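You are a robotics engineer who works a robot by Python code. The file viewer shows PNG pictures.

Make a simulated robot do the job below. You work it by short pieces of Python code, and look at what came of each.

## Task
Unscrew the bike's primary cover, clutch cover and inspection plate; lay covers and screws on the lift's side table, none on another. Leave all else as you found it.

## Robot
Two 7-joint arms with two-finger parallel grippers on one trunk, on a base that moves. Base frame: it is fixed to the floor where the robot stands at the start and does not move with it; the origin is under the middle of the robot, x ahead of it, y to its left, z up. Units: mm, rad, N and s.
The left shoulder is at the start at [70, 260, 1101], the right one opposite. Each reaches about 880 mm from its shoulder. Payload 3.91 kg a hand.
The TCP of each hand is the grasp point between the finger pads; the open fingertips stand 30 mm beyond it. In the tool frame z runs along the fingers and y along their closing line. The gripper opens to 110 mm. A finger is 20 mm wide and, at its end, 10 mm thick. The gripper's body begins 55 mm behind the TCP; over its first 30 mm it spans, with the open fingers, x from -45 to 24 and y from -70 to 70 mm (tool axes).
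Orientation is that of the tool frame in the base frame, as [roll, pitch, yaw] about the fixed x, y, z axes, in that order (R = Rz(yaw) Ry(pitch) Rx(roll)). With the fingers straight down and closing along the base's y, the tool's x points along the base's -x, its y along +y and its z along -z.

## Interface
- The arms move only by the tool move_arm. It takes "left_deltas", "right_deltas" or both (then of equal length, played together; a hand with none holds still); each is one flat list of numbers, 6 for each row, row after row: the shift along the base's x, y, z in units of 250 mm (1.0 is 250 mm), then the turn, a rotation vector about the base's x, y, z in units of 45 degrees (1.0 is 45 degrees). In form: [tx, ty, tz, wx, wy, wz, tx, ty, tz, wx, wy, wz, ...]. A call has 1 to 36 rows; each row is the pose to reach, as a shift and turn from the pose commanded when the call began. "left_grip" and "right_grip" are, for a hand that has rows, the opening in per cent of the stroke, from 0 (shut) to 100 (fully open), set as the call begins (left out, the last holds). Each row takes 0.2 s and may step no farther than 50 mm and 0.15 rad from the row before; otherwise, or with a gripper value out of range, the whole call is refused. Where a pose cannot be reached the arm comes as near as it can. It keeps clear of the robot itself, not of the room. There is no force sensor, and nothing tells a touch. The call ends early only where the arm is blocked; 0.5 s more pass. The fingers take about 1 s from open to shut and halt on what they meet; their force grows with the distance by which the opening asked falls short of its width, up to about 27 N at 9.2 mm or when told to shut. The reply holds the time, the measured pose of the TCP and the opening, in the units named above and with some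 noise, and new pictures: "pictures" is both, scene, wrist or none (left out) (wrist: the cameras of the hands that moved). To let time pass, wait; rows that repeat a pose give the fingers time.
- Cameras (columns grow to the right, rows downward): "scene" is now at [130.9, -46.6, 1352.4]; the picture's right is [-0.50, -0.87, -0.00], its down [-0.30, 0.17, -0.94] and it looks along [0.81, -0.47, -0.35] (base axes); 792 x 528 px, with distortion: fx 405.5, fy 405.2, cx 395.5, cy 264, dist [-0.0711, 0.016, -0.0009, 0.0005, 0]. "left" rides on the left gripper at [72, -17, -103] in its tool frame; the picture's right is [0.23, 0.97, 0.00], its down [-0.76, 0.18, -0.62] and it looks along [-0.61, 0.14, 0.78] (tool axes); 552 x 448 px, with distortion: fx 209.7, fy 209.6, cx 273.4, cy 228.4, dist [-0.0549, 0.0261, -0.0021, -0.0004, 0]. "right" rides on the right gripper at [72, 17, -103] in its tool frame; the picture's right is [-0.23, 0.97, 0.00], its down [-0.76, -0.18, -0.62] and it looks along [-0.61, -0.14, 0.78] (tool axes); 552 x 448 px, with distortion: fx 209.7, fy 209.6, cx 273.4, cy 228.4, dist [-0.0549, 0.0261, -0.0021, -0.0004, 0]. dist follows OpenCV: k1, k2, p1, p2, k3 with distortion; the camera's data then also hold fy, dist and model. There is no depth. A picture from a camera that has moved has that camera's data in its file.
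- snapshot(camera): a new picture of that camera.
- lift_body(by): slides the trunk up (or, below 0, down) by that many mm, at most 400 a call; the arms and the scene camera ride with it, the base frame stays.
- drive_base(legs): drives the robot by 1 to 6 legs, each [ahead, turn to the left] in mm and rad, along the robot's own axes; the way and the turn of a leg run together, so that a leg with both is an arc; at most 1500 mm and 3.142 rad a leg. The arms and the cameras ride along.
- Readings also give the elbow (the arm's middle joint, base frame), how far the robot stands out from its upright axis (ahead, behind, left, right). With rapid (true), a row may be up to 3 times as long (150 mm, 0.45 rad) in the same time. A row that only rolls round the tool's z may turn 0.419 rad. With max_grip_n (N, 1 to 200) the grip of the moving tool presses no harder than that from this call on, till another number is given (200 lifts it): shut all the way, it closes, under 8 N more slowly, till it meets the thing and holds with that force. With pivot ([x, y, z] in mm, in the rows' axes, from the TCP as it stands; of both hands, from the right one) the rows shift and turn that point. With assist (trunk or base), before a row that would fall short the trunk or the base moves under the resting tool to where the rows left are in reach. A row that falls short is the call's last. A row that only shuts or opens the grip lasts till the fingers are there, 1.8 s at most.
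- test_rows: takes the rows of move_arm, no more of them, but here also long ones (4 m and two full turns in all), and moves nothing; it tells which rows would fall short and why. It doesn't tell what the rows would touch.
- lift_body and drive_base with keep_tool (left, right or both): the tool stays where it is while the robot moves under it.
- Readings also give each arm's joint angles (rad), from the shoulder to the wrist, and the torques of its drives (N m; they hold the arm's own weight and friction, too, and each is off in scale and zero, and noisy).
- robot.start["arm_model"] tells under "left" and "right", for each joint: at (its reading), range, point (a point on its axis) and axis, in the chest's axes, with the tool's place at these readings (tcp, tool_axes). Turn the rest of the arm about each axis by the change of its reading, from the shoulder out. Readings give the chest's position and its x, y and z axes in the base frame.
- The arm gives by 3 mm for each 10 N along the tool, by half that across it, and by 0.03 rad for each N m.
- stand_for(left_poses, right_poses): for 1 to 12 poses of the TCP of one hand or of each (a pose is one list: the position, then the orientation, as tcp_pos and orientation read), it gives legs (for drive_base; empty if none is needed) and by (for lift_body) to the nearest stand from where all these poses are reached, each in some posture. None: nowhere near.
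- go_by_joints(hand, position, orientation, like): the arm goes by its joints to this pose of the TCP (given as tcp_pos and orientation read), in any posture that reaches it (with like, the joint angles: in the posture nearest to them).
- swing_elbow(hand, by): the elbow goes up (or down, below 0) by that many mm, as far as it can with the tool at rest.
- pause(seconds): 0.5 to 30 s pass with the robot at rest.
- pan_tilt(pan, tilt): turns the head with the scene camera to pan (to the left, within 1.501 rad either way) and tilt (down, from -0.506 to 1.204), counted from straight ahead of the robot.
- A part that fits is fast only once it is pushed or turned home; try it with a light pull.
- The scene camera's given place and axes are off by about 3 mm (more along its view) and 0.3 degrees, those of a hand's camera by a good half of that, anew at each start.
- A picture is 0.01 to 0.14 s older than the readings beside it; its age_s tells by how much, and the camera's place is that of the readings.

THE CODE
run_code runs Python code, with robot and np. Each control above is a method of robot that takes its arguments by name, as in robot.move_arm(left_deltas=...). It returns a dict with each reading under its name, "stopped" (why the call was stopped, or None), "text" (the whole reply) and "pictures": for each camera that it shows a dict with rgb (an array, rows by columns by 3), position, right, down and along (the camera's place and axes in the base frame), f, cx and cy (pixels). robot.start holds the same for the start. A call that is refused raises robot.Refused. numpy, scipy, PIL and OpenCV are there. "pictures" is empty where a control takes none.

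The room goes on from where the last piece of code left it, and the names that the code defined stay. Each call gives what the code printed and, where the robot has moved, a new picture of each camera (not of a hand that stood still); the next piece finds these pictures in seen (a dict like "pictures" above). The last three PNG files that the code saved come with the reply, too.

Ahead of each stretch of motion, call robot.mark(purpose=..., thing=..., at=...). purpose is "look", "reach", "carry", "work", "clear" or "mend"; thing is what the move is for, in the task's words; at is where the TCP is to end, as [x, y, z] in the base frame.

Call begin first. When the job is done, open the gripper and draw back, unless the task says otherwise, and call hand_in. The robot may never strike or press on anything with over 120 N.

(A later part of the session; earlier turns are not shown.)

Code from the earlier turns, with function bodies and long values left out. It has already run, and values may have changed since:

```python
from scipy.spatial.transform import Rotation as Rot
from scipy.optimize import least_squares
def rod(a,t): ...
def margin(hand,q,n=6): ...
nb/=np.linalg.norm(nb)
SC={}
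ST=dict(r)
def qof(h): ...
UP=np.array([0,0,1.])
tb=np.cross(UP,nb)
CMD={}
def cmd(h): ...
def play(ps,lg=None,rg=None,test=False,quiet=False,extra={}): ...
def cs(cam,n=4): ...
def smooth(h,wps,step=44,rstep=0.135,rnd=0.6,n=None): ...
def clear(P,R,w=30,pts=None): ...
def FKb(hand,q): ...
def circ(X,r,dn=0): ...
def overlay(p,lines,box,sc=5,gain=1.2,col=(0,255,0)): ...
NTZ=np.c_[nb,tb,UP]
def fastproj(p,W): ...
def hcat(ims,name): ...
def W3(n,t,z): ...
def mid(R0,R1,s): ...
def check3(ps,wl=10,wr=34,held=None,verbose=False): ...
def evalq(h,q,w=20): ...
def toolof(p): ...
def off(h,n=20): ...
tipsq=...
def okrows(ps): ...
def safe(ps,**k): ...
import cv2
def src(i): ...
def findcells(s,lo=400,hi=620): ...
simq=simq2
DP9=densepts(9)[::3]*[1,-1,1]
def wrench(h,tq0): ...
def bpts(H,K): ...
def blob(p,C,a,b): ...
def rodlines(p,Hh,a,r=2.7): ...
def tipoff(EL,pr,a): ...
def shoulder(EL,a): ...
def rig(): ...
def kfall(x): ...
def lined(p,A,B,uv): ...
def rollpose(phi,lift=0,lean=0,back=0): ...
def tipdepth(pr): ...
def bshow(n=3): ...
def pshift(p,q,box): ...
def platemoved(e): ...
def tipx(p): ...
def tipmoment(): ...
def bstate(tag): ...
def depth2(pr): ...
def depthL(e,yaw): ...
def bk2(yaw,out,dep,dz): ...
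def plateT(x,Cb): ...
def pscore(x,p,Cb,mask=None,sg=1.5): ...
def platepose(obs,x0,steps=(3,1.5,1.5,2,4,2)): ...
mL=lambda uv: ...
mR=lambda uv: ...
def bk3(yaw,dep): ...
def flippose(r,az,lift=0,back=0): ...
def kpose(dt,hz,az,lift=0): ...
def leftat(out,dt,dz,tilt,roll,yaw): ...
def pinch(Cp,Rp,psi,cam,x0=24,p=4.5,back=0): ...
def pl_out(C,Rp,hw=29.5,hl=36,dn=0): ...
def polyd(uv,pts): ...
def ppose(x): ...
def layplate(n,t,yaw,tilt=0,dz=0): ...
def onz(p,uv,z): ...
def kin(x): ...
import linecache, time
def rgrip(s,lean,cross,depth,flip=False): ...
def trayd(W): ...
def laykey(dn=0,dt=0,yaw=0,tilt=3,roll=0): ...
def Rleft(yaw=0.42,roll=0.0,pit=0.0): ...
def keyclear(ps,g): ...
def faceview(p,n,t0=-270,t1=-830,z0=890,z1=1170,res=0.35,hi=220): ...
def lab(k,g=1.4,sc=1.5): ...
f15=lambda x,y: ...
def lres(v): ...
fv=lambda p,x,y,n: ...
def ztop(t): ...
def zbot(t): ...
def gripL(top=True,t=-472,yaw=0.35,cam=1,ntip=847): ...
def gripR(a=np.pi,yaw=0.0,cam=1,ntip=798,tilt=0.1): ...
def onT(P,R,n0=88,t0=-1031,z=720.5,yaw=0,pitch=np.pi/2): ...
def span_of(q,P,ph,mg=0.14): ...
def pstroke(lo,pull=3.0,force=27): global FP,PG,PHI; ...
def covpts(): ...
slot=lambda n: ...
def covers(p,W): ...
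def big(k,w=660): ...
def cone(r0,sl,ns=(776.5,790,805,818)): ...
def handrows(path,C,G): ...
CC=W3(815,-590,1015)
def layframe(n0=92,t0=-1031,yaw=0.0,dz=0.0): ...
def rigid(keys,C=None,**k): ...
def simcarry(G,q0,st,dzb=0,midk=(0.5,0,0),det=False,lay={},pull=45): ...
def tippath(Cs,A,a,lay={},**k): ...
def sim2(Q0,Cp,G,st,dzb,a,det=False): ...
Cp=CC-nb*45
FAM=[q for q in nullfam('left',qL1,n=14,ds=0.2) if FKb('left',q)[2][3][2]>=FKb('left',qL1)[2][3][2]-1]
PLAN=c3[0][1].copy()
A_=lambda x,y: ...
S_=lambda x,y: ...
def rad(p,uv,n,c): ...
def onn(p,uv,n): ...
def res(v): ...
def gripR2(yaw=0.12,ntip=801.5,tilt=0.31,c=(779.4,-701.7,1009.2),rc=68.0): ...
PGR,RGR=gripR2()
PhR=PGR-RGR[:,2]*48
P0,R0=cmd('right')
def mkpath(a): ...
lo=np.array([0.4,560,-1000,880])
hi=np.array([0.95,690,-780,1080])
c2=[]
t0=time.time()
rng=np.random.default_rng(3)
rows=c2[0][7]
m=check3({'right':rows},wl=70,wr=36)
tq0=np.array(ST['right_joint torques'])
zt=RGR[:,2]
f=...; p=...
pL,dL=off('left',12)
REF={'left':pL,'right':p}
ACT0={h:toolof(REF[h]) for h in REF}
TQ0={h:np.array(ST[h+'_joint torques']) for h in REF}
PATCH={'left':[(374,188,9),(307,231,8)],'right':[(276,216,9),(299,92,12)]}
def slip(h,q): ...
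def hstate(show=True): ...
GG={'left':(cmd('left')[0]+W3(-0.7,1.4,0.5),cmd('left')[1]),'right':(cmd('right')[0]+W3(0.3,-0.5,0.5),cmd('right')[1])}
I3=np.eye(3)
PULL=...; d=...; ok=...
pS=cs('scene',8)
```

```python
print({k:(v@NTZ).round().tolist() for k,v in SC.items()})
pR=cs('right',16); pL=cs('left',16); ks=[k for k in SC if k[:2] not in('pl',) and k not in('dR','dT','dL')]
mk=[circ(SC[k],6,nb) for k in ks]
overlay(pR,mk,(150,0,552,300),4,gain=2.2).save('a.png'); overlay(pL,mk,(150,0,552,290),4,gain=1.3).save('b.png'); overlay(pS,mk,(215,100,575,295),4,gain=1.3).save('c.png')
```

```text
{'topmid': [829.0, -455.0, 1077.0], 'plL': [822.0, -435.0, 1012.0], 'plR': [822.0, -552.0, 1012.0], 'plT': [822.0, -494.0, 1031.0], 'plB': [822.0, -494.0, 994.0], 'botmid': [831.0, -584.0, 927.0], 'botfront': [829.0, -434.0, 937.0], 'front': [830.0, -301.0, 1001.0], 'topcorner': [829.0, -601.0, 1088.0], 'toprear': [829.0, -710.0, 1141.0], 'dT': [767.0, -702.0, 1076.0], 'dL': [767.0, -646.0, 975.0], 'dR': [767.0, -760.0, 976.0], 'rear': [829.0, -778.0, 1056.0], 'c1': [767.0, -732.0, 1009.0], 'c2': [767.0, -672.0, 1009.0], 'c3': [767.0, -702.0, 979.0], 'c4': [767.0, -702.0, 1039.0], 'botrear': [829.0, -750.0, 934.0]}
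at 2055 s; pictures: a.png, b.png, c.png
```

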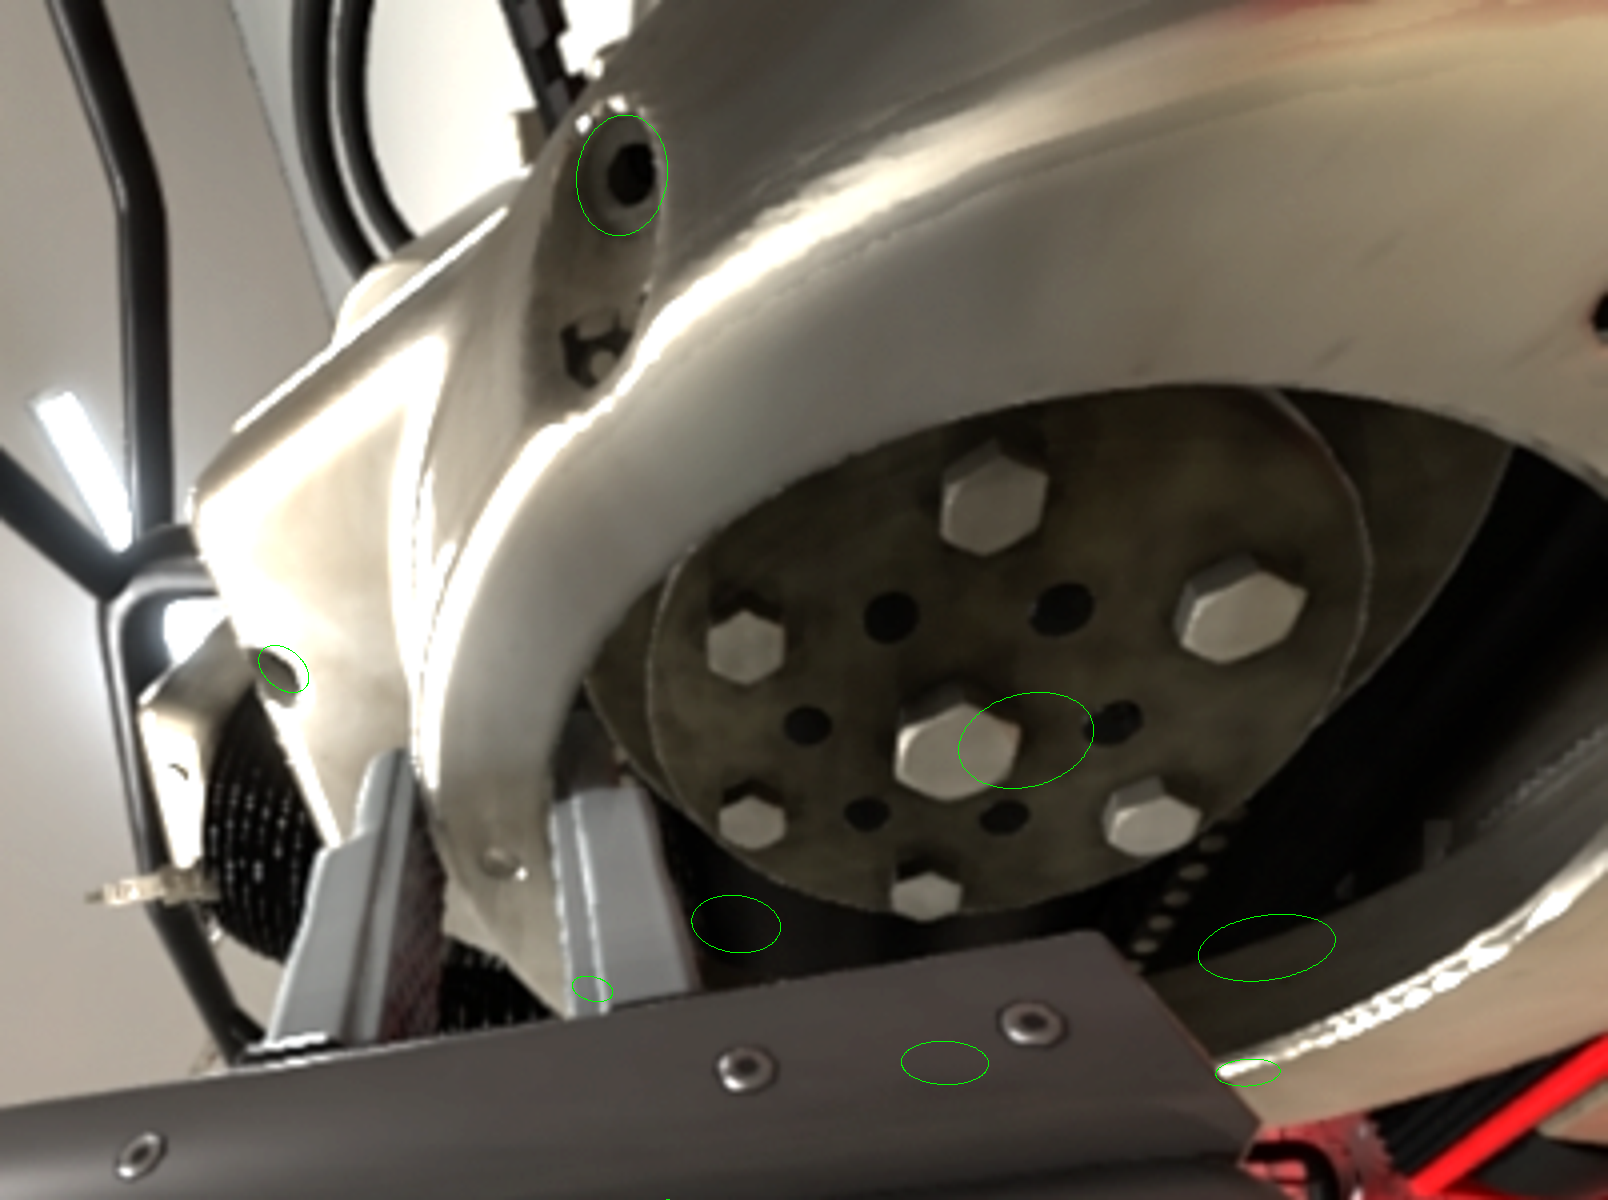

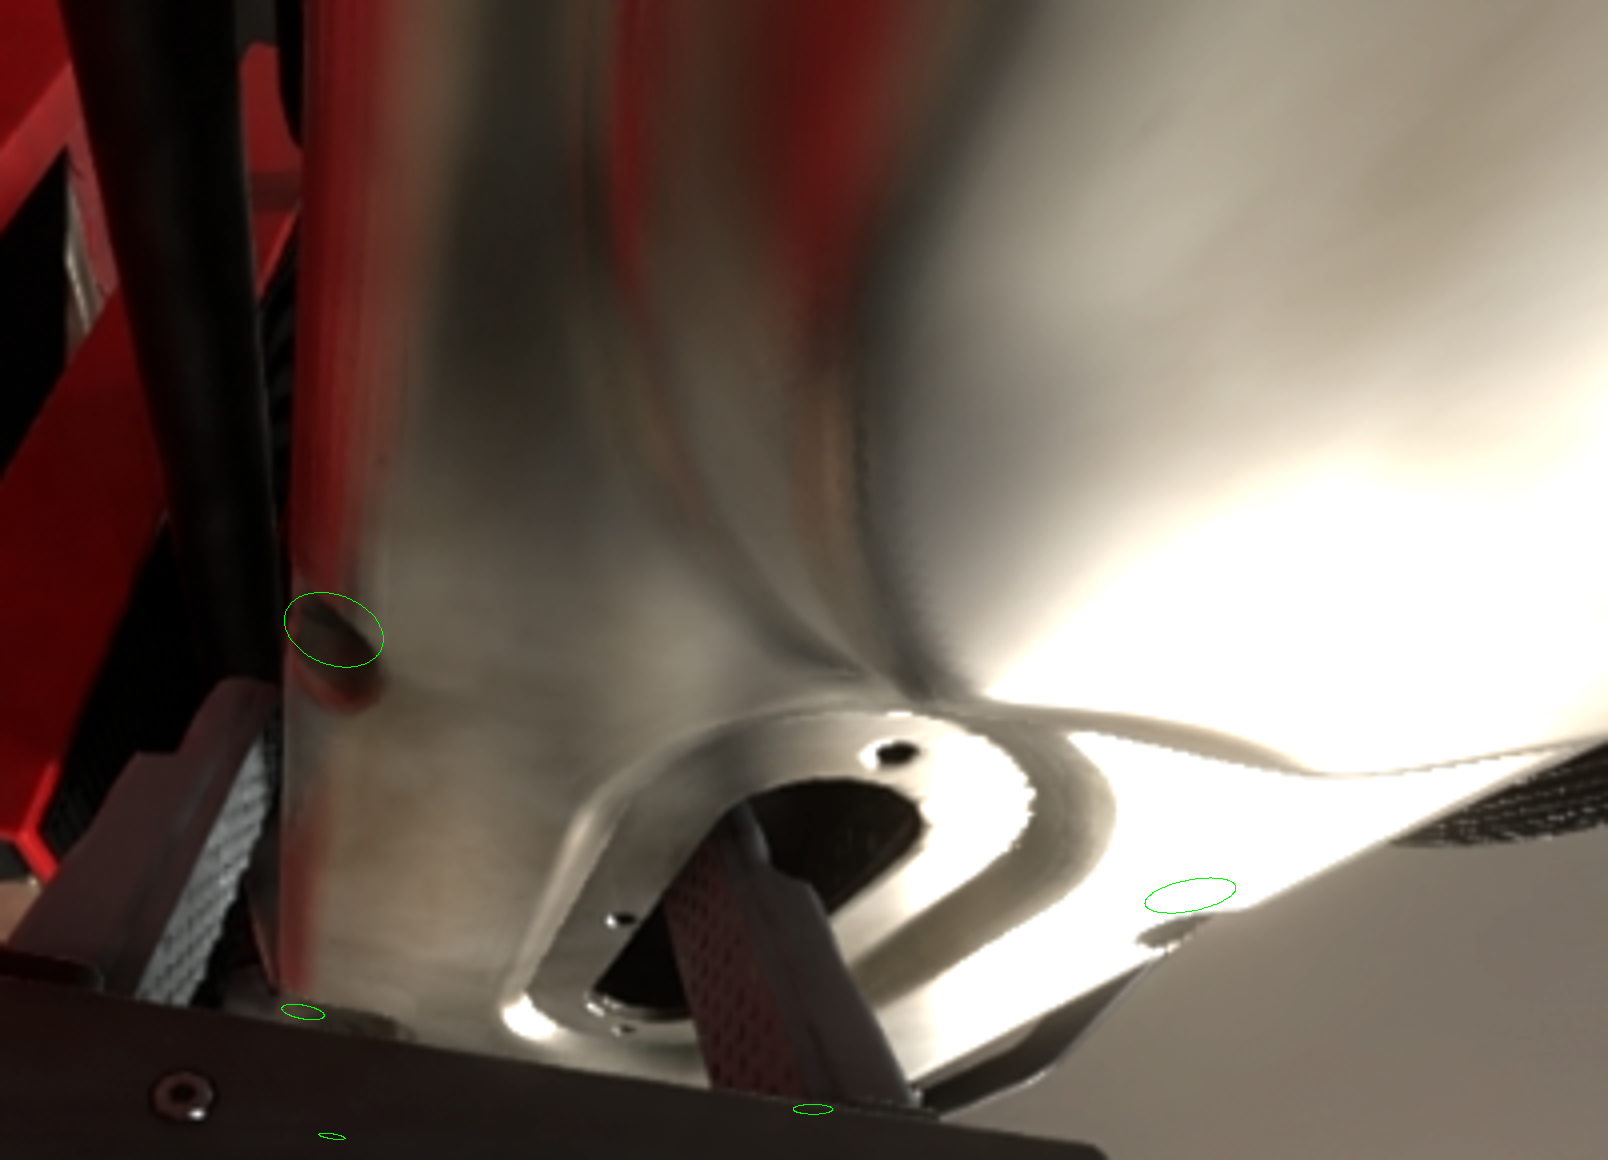

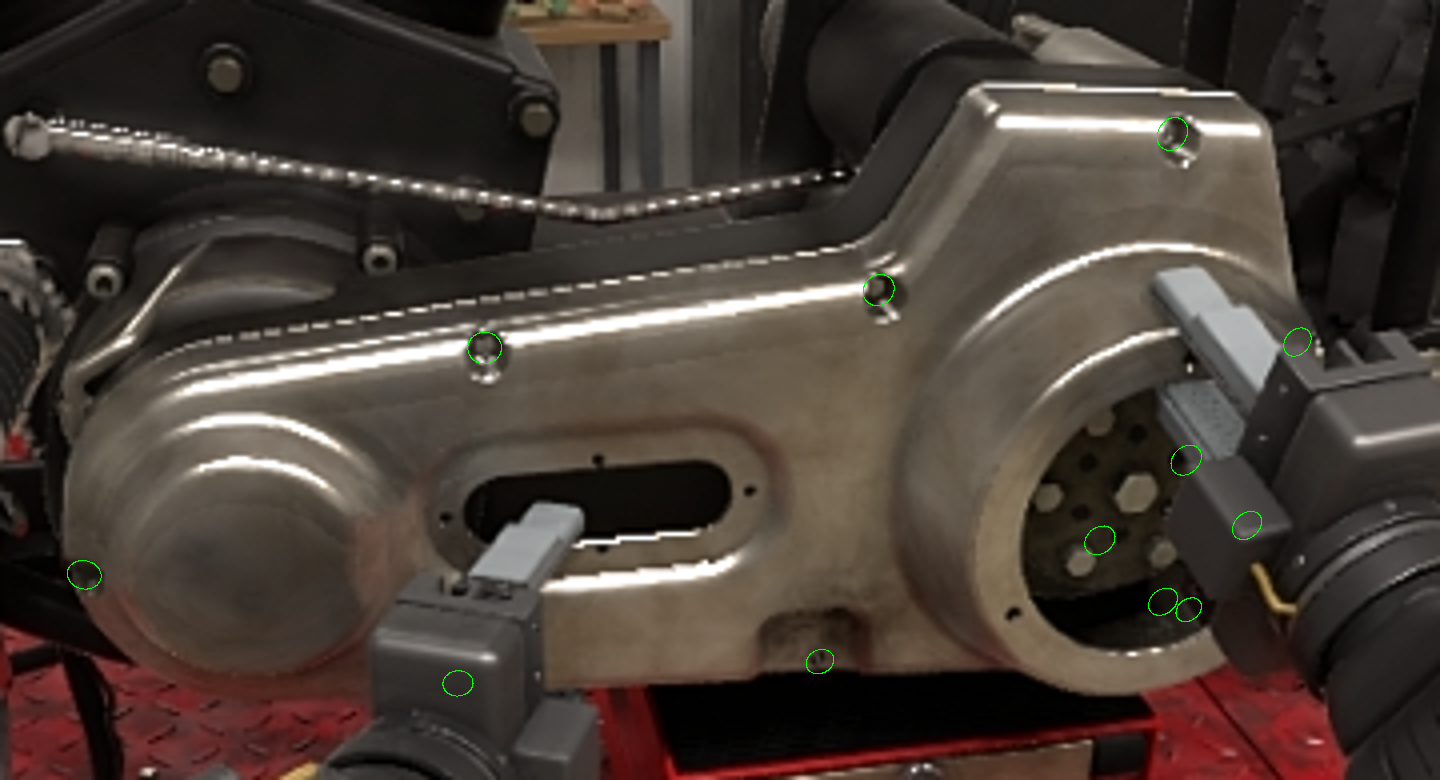

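```python
GG['left']=(GG['left'][0]-nb*0.8,GG['left'][1])
for d in(9.5,11,12.5,14):
    ok=safe(handrows([(CC-nb*d,I3)]*2,CC,GG)); PULL=d; print(d); mv,lag=hstate()
    if not ok or min(mv.values())>3 or max(abs(v) for h in REF for s in slip(h,hstate.o[h]) for v in s[:2] if s[2]>0.7)>1.3: break
pS=cs('scene',8); overlay(pS,[],(215,100,575,295),4,gain=1.3).save('a.png')
```

```text
9.5
  l TCP [ 815.5 -462.4  962.1] lag [8.  1.2 0.8] F [-14.8   5.7  -4.7] w 69.8 slip [(-1.0, -1.75, 0.93), (-0.25, -1.25, 0.97)]
  r TCP [ 772.8 -705.  1075.6] lag [ 8.9 -0.8 -0.1] F [-19.4  -4.9  -5.5] w 20.6 slip [(0.0, -0.5, 0.95), (-0.5, -0.75, 0.92)]
at 2055 s; pictures: scene, a.png
```

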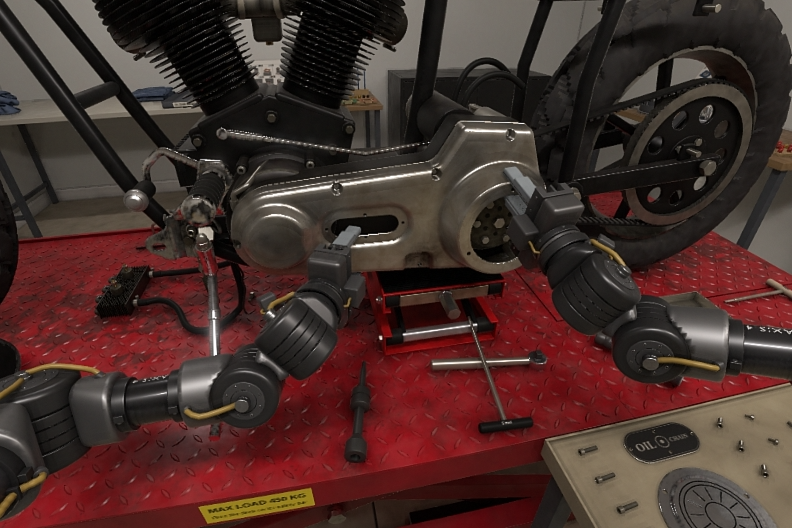

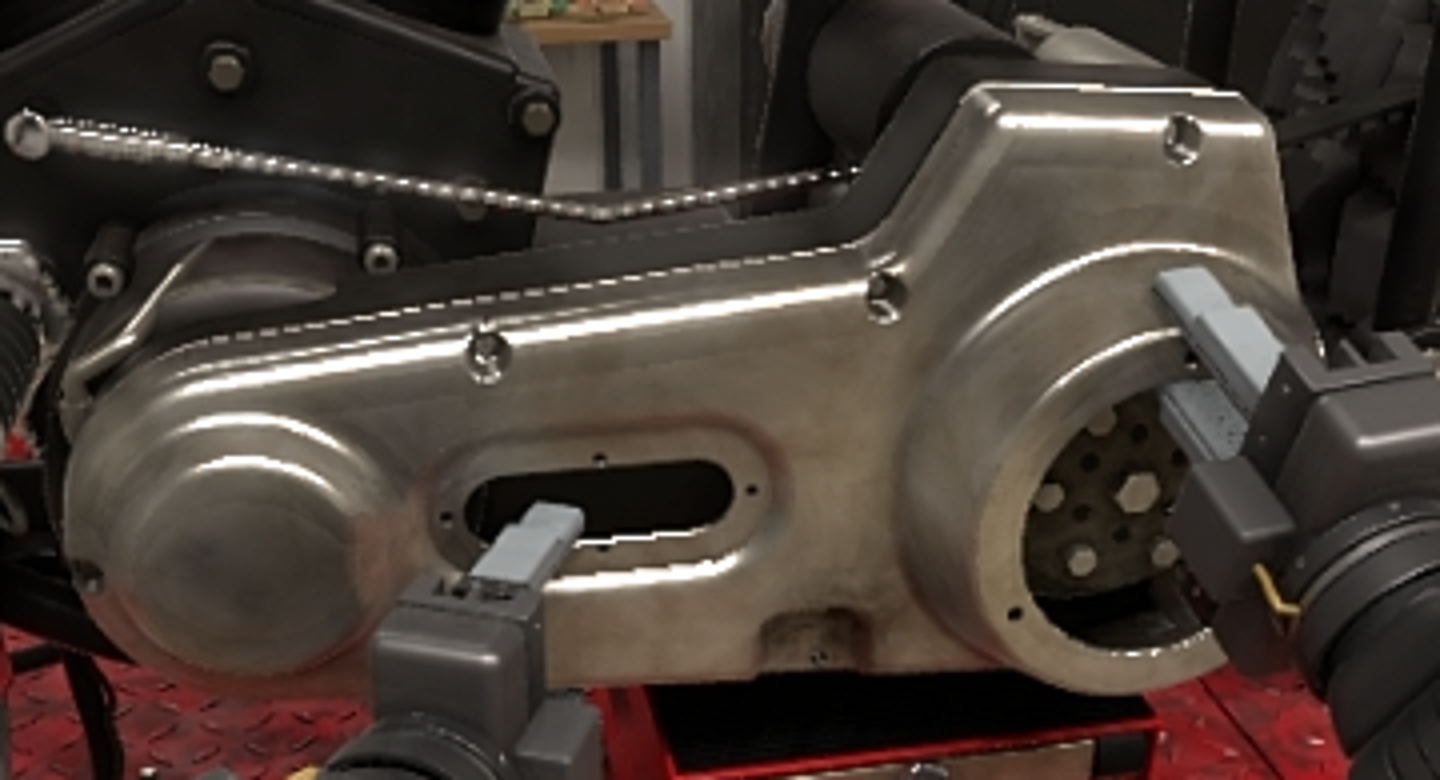

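```python
XP=W3(782,-703,1066)
def hookR(dl,pull=0.0,lift=0.0,deeper=0.0):
    A=rod(tb,-dl); P,R=GG['right']; R2=A@R; P2=XP+A@(P-XP)+R2[:,1]*(dl/0.28*1.2)+R2[:,2]*deeper; return P2-nb*pull+UP*lift,R2
GG['left']=(GG['left'][0]+nb*0.8,GG['left'][1]); Lp=lambda pull,dz=0:(GG['left'][0]-nb*pull+UP*dz,GG['left'][1])
ps={'left':[Lp(5),Lp(1),Lp(0),Lp(0),Lp(0),Lp(0)],'right':[hookR(0,4),hookR(0.03,0),hookR(0.11,0,0,0.7),hookR(0.2,0,0,1.4),hookR(0.27,0,0,1.5),hookR(0.28,0,0,1.5)]}
m=check3(ps,wl=70,wr=20); Q=check3.Q['right']; print(evalq('right',Q[-1]),FKb('right',Q[-1])[2][3].round())
robot.mark(purpose='work',thing='hook the right finger behind the rim of the primary cover',at=[float(v) for v in ps['right'][-1][0]])
if m[6]>0.1 and m[3]>20 and safe(ps):
    hstate(); REF2=dict(hstate.o); pS=cs('scene',8); print(qof('right').round(2))
    hcat([overlay(REF2['right'],[],(180,110,380,270),5,gain=1.8),overlay(pS,[],(460,150,570,250),8,gain=1.4)],'a.png')
```

```text
rows 6 {'arms': 172.0, 'envL': -30.0, 'envR': -34.0, 'forearms': 59.0, 'furn': 100.0, 'mgL': 0.59, 'mgR': 0.35} qL [ 1.16  0.51 -1.45  1.91  0.66 -1.06 -0.81] qR [ 1.4   0.56 -1.82  1.68  1.12 -0.45 -0.68]
(np.float64(0.34583727980883294), np.float64(72.92128300428664), np.float64(100.46334846228584)) [ 504. -872.  992.]
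  l TCP [ 815.1 -462.3  961. ] lag [-2.6  1.3 -0.3] F [-1.4  5.2  0.6] w 69.8 slip [(-1.25, -1.25, 0.94), (-0.25, -1.75, 0.96)]
  r TCP [ 774.1 -705.3 1071. ] lag [ 1.2 -1.3 -1.8] F [-2.1 -1.9  5.1] w 23.6 slip [(-4.75, -1.25, 0.54), (-8.25, 6.25, 0.53)]
[ 1.42  0.56 -1.84  1.67  1.1  -0.47 -0.65]
at 2057 s; pictures: scene, right, a.png
```

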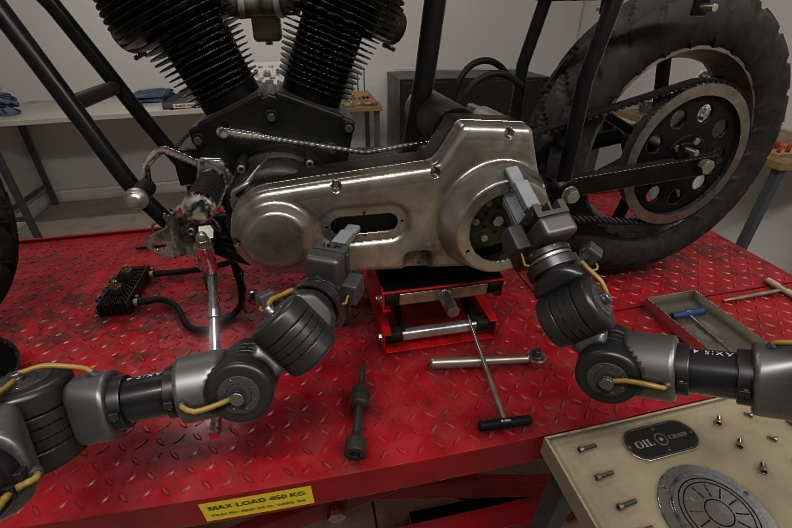

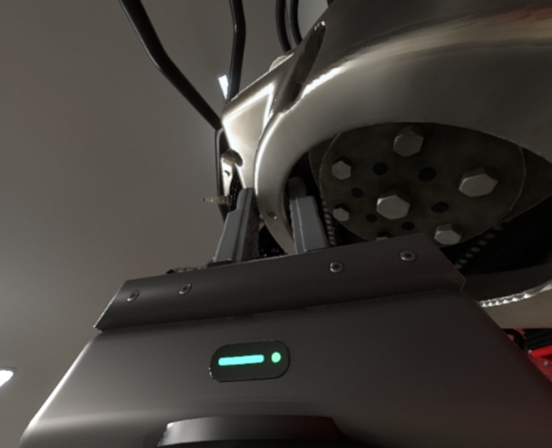

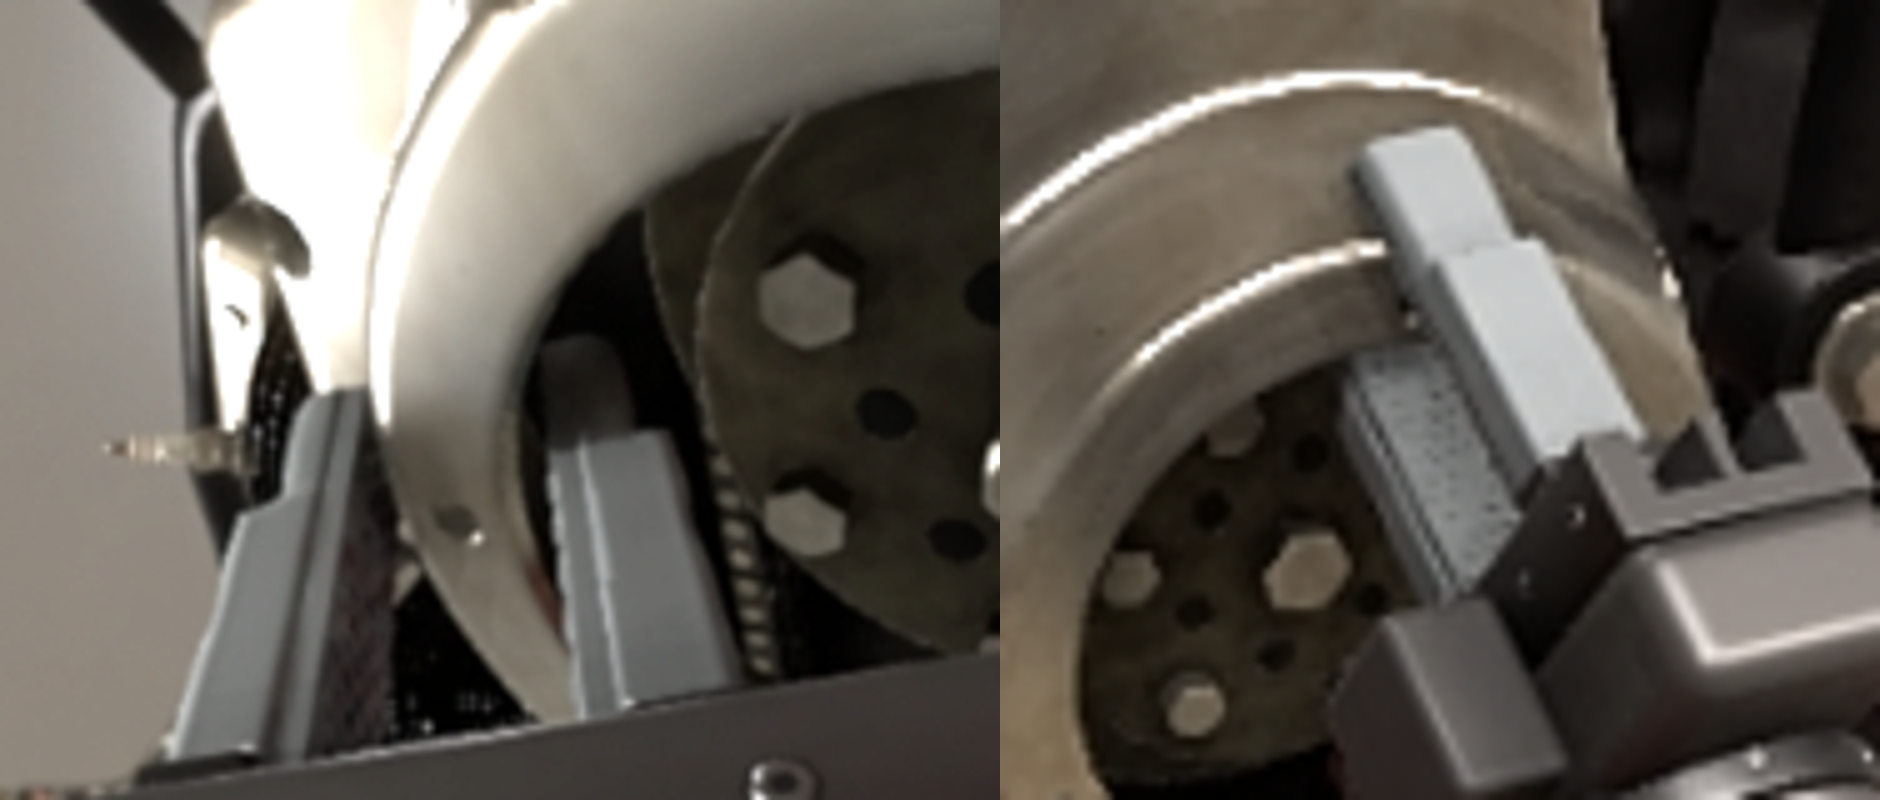

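```python
REF.update(REF2); PATCH['right']=[(272,215,8),(297,92,11)]; ACT0={h:toolof(REF[h]) for h in REF}
robot.mark(purpose='work',thing='pull the primary cover off its seat',at=[float(v) for v in PGR-nb*45]); prev=(0,0,0)
for pl,pr,lf in((7,6,2.5),(9,10,5),(9.7,12.5,7),(10,15,9)):
    a=[(prev[i]+x)/2 for i,x in enumerate((pl,pr,lf))]; ok=safe({'left':[Lp(a[0]),Lp(pl)],'right':[hookR(0.28,a[1],a[2],1.5),hookR(0.28,pr,lf,1.5)]}); prev=(pl,pr,lf); print(prev); mv,lag=hstate(); FR=wrench('right',TQ0['right'])[0]
    if not ok or max(mv.values())>3.5 or FR[2]>38 or ST['right_gripper_width']>27: break
pS=cs('scene',8); overlay(pS,[],(215,100,575,295),4,gain=1.3).save('a.png')
```

```text
(7, 6, 2.5)
  l TCP [ 815.3 -463.   962.3] lag [4.5 0.6 1. ] F [-10.3   7.7  -2.8] w 69.8 slip [(0.0, -0.5, 0.96), (0.0, 0.0, 0.97)]
  r TCP [ 771.4 -704.4 1070.4] lag [ 4.4 -0.4 -4.8] F [-17.1  -2.2   8.1] w 23.5 slip [(0.0, -0.25, 0.94), (-0.5, -0.25, 0.94)]
(9, 10, 5)
  l TCP [ 815.2 -463.   962.3] lag [6.4 0.6 0.9] F [-9.5  5.3 -4.6] w 69.8 slip [(-0.25, -0.5, 0.96), (0.0, 0.0, 0.98)]
  r TCP [ 772.  -705.9 1069.9] lag [ 9.  -1.9 -7.9] F [-29.5  -4.3   9.5] w 23.1 slip [(0.0, -0.25, 0.92), (0.0, -0.25, 0.94)]
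(9.7, 12.5, 7)
  l TCP [ 815.1 -463.   962.3] lag [7.  0.5 1. ] F [-10.9   6.7  -6. ] w 69.8 slip [(-0.25, -0.75, 0.96), (0.0, 0.0, 0.97)]
  r TCP [ 771.  -706.4 1070.6] lag [10.5 -2.4 -9.2] F [-36.7  -5.1  12.9] w 22.9 slip [(0.5, -1.25, 0.9), (0.0, -0.25, 0.93)]
(10, 15, 9)
  l TCP [ 815.2 -462.5  961.9] lag [7.4 1.1 0.5] F [-6.7  4.1 -8. ] w 69.8 slip [(-0.25, -0.75, 0.96), (-0.25, 0.0, 0.96)]
  r TCP [ 770.5 -704.8 1069. ] lag [ 12.6  -0.8 -12.8] F [-45.   -4.8  15.8] w 22.4 slip [(0.5, -1.75, 0.87), (0.25, -0.75, 0.93)]
at 2059 s; pictures: scene, a.png
```

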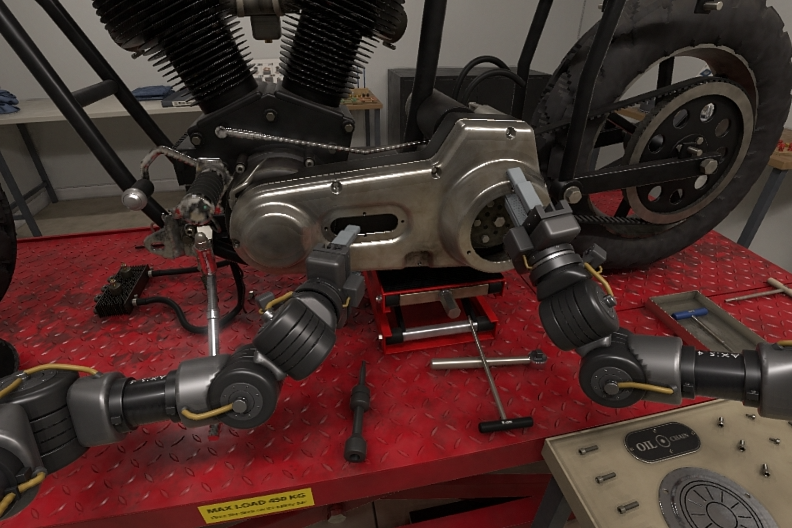

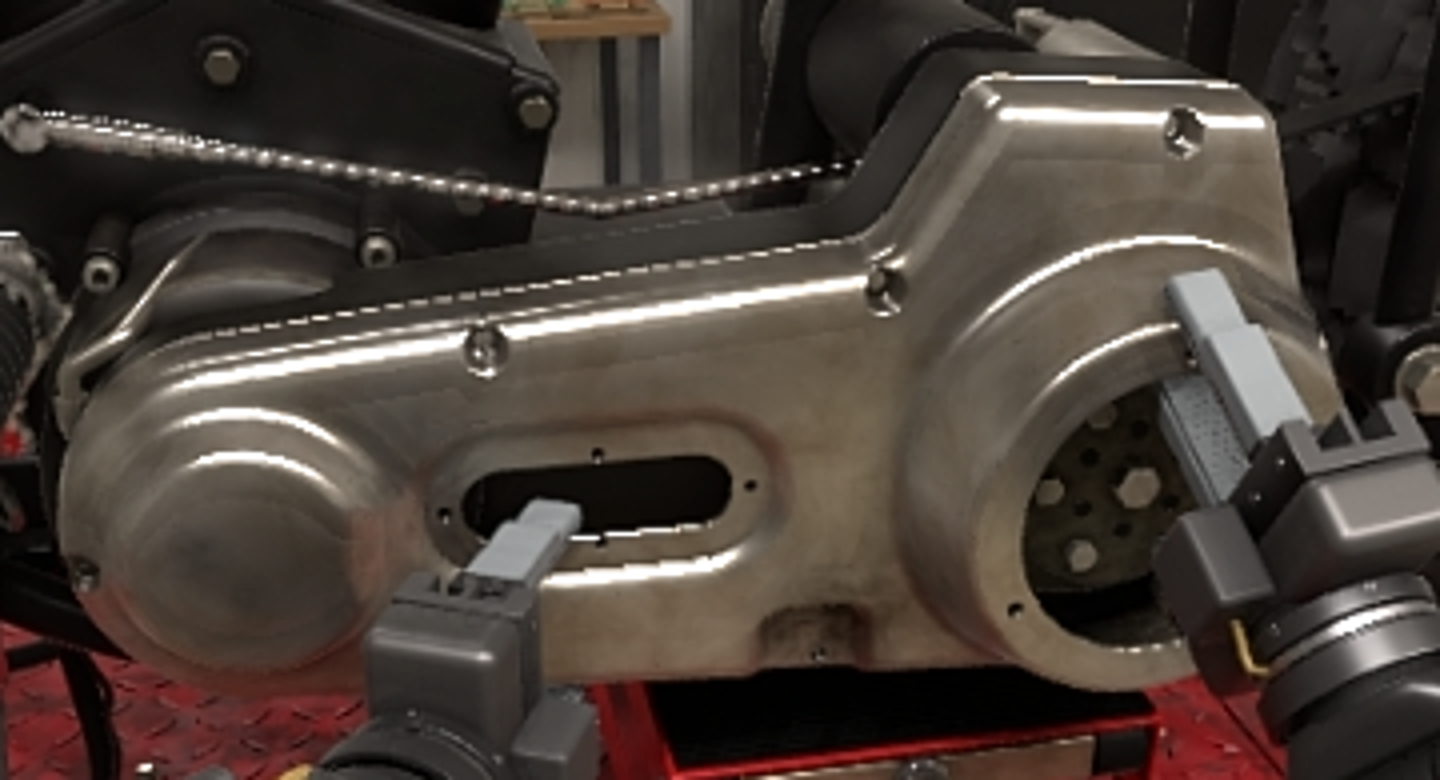

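```python
def track(p0,p1,x,y,r=7,s=8):
    g=lambda p_,r_:cv2.resize(np.asarray(p_['rgb'],np.float32).mean(-1)[y-r_:y+r_+1,x-r_:x+r_+1],None,fx=8,fy=8,interpolation=cv2.INTER_CUBIC)
    hp=lambda a:(lambda l:l-cv2.GaussianBlur(l,(0,0),24))(np.log(np.maximum(a,0)+8))
    m=cv2.matchTemplate(hp(g(p1,r+s)),hp(g(p0,r)),cv2.TM_CCOEFF_NORMED); j,i=np.unravel_index(m.argmax(),m.shape); return np.array([(i-8*s)/8,(j-8*s)/8]),round(float(m.max()),2)
pR=cs('right',40); pL=cs('left',40); p0=REF2['right']
def fitshift(p0,p1,pts):
    """camera-frame shift of tracked points with known depth n"""
    X=np.array([W3(*onn(p0,(x,y),n)) for x,y,n,r in pts]); T=[track(p0,p1,x,y,r) for x,y,n,r in pts]; print('   ',[(tuple(t[0].tolist()),t[1]) for t in T])
    uv=np.array([[x,y] for x,y,n,r in pts])+np.array([t[0] for t in T]); s=least_squares(lambda d:(fastproj(p1,X+W3(*d))-uv).ravel(),np.zeros(3)); return s.x.round(2),np.abs(s.fun).max().round(2)
print('hub  ',fitshift(p0,pR,[(341,169,809,12),(408,141,809,15),(477,182,809,20),(392,206,805,18),(341,214,809,10)]))
print('cover',fitshift(p0,pR,[(272,215,779.4,7),(297,92,800,11),(235,159,828,9),(400,124,779.4,16),(500,292,779.4,14)]))
hcat([overlay(p0,[],(200,10,552,310),2,gain=1.8),overlay(pR,[],(200,10,552,310),2,gain=1.8)],'a.png')
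ks=findcells('clutch cover',455,494); print([(k,src(k)[:0]) for k in ks])
```

```text
[((-0.75, -2.125), 0.97), ((-2.375, -3.0), 0.91), ((-3.75, -5.125), 0.91), ((-0.875, -3.5), 0.96), ((-0.5, -2.125), 0.92)]
hub   (array([-2.06,  0.68, -1.74]), np.float64(0.28))
    [((0.625, -1.75), 0.92), ((0.25, -0.75), 0.94), ((-0.75, 0.125), 0.88), ((-1.5, -4.0), 0.84), ((-2.25, -8.0), 0.88)]
cover (array([-2.01,  0.75, -1.62]), np.float64(0.88))
[(467, ''), (470, ''), (472, ''), (473, ''), (476, ''), (478, ''), (480, ''), (481, ''), (483, ''), (493, '')]
at 2059 s; pictures: a.png
```

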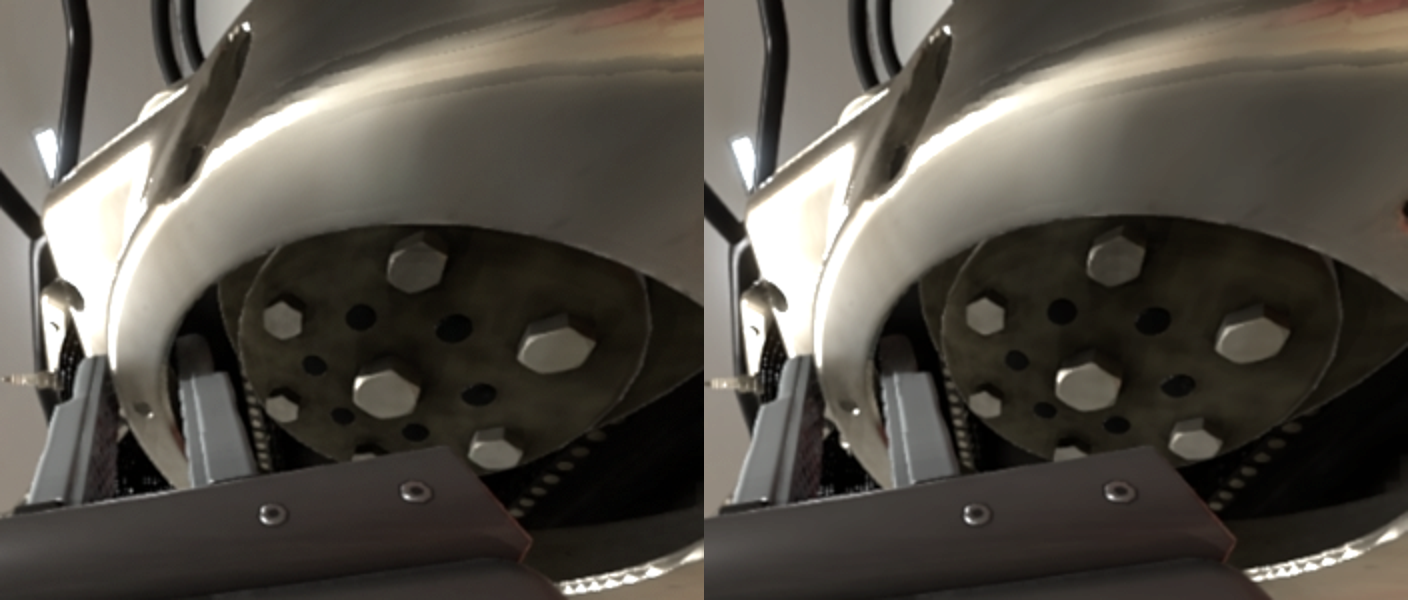

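```python
REF['right']=pR; ACT0={'left':toolof(pL),'right':toolof(pR)}
for pl,pr,lf in((12,15,9),(13.5,16,10.5),(14.5,17.5,12.5)):
    ok=safe({'left':[Lp(pl)]*3,'right':[hookR(0.28,pr,lf,1.5)]*3}); prev=(pl,pr,lf); print(prev); mv,lag=hstate(); FR=wrench('right',TQ0['right'])[0]
    sl=max(abs(v) for h in REF for s in slip(h,hstate.o[h]) for v in s[:2] if s[2]>0.7)
    if not ok or max(mv.values())>3.5 or FR[2]>38 or ST['right_gripper_width']>27 or sl>3: break
pS=cs('scene',8); overlay(pS,[],(215,100,575,295),4,gain=1.3).save('a.png')
```

```text
(12, 15, 9)
  l TCP [ 815.  -462.5  961.9] lag [9.2 1.  0.6] F [-9.4  2.9 -8.2] w 69.8 slip [(-0.25, -1.0, 0.96), (-0.25, -0.25, 0.95)]
  r TCP [ 770.5 -704.8 1068.9] lag [ 12.6  -0.8 -12.9] F [-43.4  -4.3  15.3] w 22.4 slip [(0.0, 0.0, 0.95), (0.25, 0.0, 0.94)]
(13.5, 16, 10.5)
  l TCP [ 815.3 -462.5  961.4] lag [11.1  1.1  0.1] F [-14.4   5.8  -7. ] w 69.8 slip [(-0.25, -1.25, 0.95), (-0.25, -0.5, 0.95)]
  r TCP [ 770.9 -704.6 1069.6] lag [ 13.9  -0.6 -13.7] F [-43.8  -4.9  18.3] w 22.5 slip [(0.0, 0.0, 0.94), (0.25, 0.25, 0.93)]
(14.5, 17.5, 12.5)
  l TCP [ 815.3 -462.5  961.5] lag [12.   1.   0.1] F [-14.4   5.4  -9. ] w 69.8 slip [(-0.25, -1.25, 0.95), (-0.25, -0.5, 0.95)]
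  r TCP [ 770.7 -705.3 1069. ] lag [ 15.2  -1.3 -16.3] F [-46.   -5.6  19.1] w 22.5 slip [(0.0, 0.0, 0.94), (0.5, 0.25, 0.92)]
at 2062 s; pictures: scene, a.png
```

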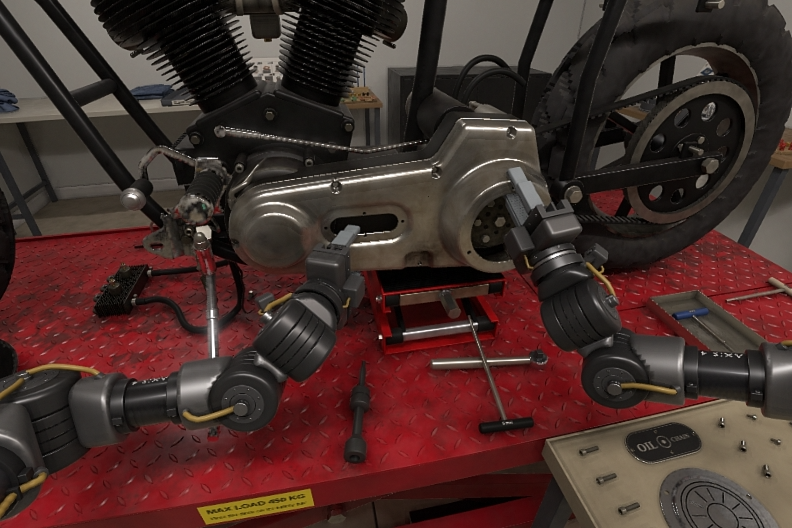

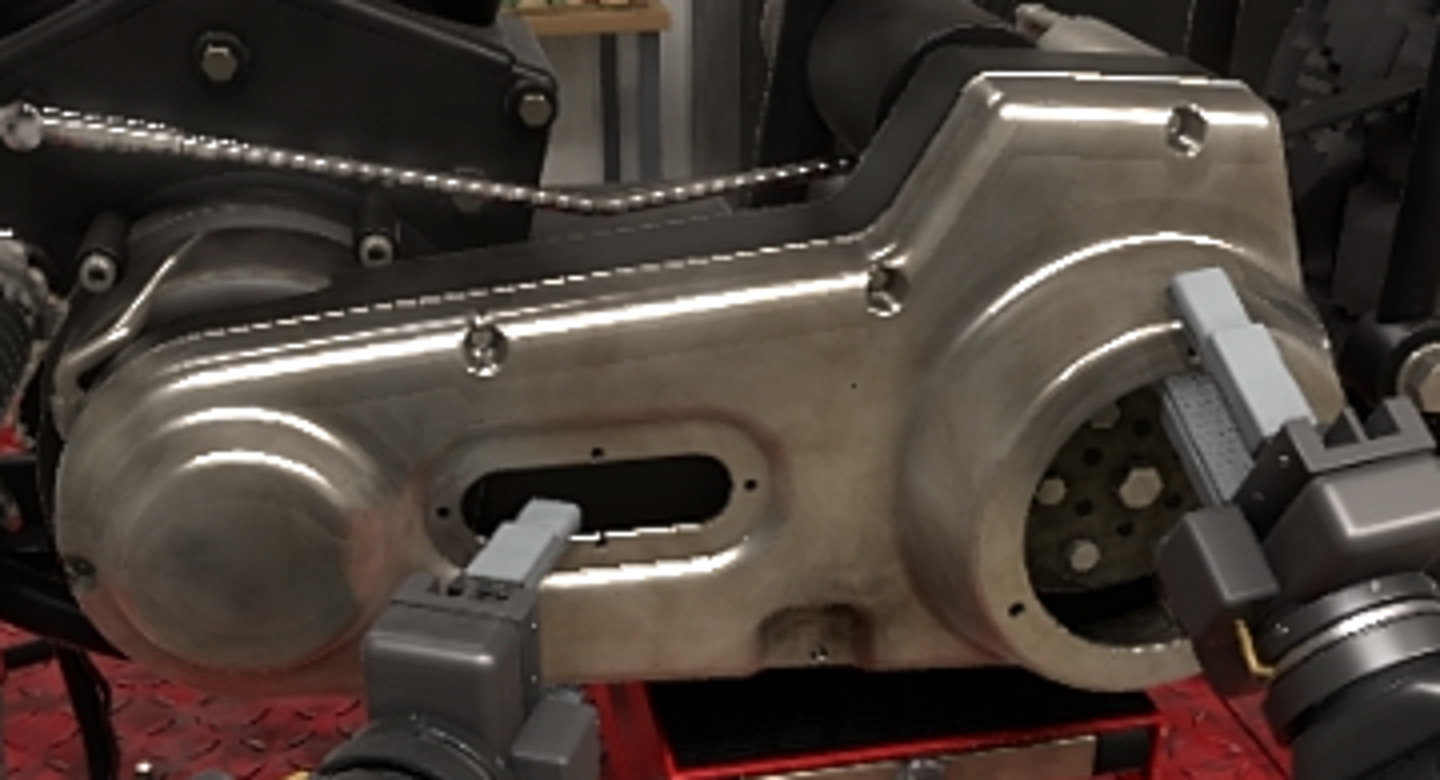

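```python
for pl,pr,lf in((16.5,19.5,13.5),(18.5,21.5,14.5),(20.5,23.5,15.5)):
    ok=safe({'left':[Lp(pl,-(pl-14.5)*0.4)]*3,'right':[hookR(0.28,pr,lf,1.5)]*3}); prev=(pl,pr,lf); print(prev); mv,lag=hstate(); FR=wrench('right',TQ0['right'])[0]
    sl=max(abs(v) for h in REF for s in slip(h,hstate.o[h]) for v in s[:2] if s[2]>0.7)
    if not ok or max(mv.values())>3.5 or FR[2]>38 or ST['right_gripper_width']>27 or sl>3: break
pS=cs('scene',8); overlay(pS,[],(215,100,575,295),4,gain=1.3).save('a.png'); print(ST['robot x, y, heading'],ST['chest position'],np.round(ST['chest axes'],4))
```

```text
(16.5, 19.5, 13.5)
  l TCP [ 815.2 -462.5  961.4] lag [14.   1.1  0.9] F [-13.    6.9  -8.8] w 69.8 slip [(-0.25, -1.5, 0.95), (-0.25, -0.5, 0.96)]
  r TCP [ 771.4 -705.5 1069.7] lag [ 17.9  -1.4 -16.6] F [-47.6  -6.2  20.5] w 22.3 slip [(0.0, 0.0, 0.92), (0.75, 0.25, 0.91)]
(18.5, 21.5, 14.5)
  l TCP [ 815.2 -462.5  961.4] lag [15.9  1.1  1.7] F [-10.4   6.6 -13.1] w 69.8 slip [(-0.25, -1.5, 0.95), (-0.25, -0.75, 0.97)]
  r TCP [ 771.7 -705.3 1069.4] lag [ 20.2  -1.3 -17.9] F [-51.2  -7.9  20.9] w 22.3 slip [(0.0, 0.0, 0.91), (1.0, 0.5, 0.89)]
(20.5, 23.5, 15.5)
  l TCP [ 815.3 -462.2  961.8] lag [18.1  1.3  2.8] F [ -6.2   3.6 -17.9] w 69.8 slip [(-0.25, -1.0, 0.97), (-0.25, -0.75, 0.97)]
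  r TCP [ 770.1 -705.9 1069.4] lag [ 20.7  -1.9 -18.9] F [-59.   -8.8  25.5] w 22.3 slip [(0.5, -0.25, 0.86), (1.25, 0.75, 0.86)]
[171.1, -381.0, -0.157] [204.2, -385.7, 1060.9] [[ 0.988 -0.152 -0.033]
 [ 0.152  0.988 -0.001]
 [ 0.033 -0.004  1.   ]]
at 2064 s; pictures: scene, a.png
```

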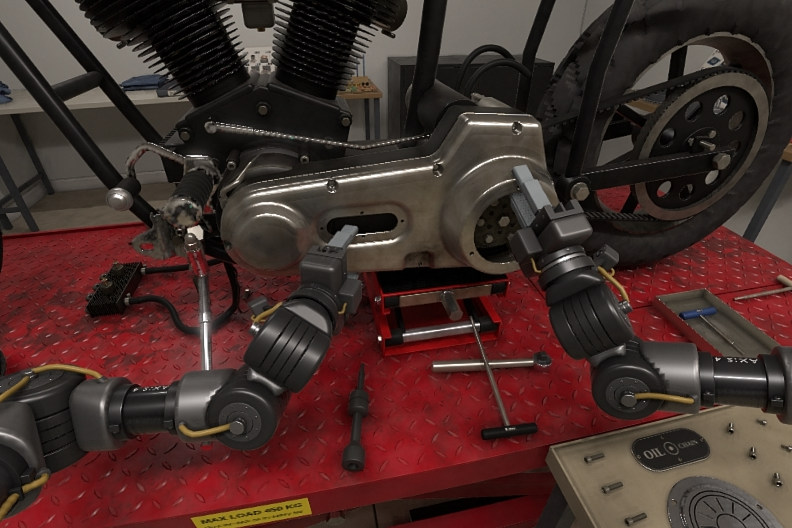

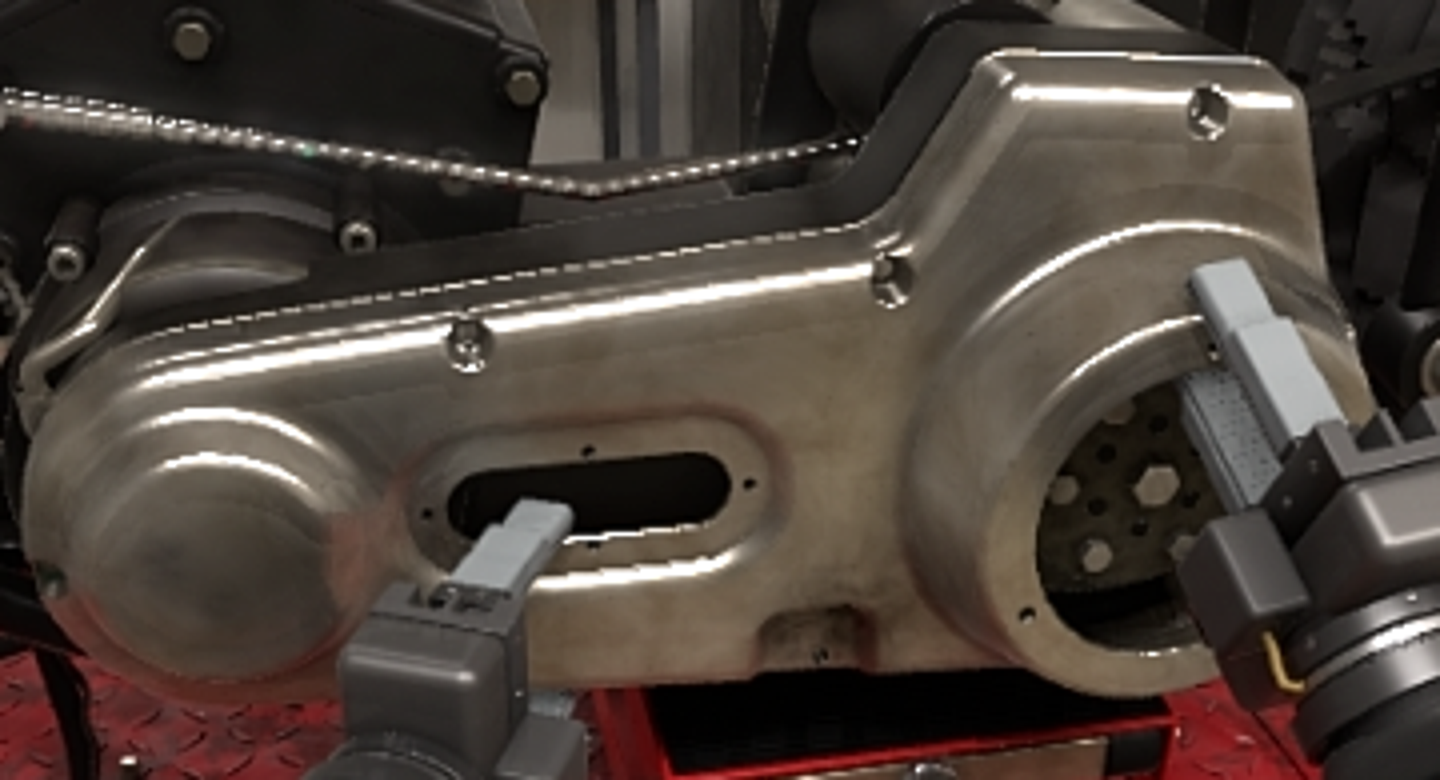

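```python
robot.mark(purpose='mend',thing='ease off the pull on the primary cover',at=[float(v) for v in hookR(0.28,2.5,-2,1.5)[0]])
S=np.linspace(0,1,13)[1:]; S=S**1.3
ok=safe({'left':[Lp(20.5+(2.5-20.5)*s,-2.4+3*s) for s in S]+[Lp(2.5,0.6)]*2,'right':[hookR(0.28,23.5+(1.5-23.5)*s,15.5+(-2-15.5)*s,1.5) for s in S]+[hookR(0.28,1.5,-2,1.5)]*2}); mv,lag=hstate()
print(ok,ST['robot x, y, heading'],ST['chest position'],np.round(ST['chest axes'],4),qof('left').round(2),qof('right').round(2))
```

```text
l TCP [ 813.3 -462.5  963. ] lag [-2.   1.1  1.1] F [-0.5  4.7  3.9] w 69.8 slip [(-0.5, -2.5, 0.95), (0.0, -1.75, 0.95)]
  r TCP [ 768.3 -705.7 1069.6] lag [-3.2 -1.6 -1.2] F [ 1.1 -1.2  6.3] w 22.7 slip [(-0.25, -2.0, 0.91), (-2.0, -0.5, 0.92)]
True [171.0, -381.0, -0.157] [170.2, -381.7, 1055.5] [[ 0.988 -0.153  0.   ]
 [ 0.153  0.988  0.   ]
 [-0.     0.     1.   ]] [ 1.16  0.52 -1.45  1.91  0.63 -1.07 -0.78] [ 1.41  0.56 -1.83  1.68  1.11 -0.47 -0.66]
at 2067 s; pictures: scene
```

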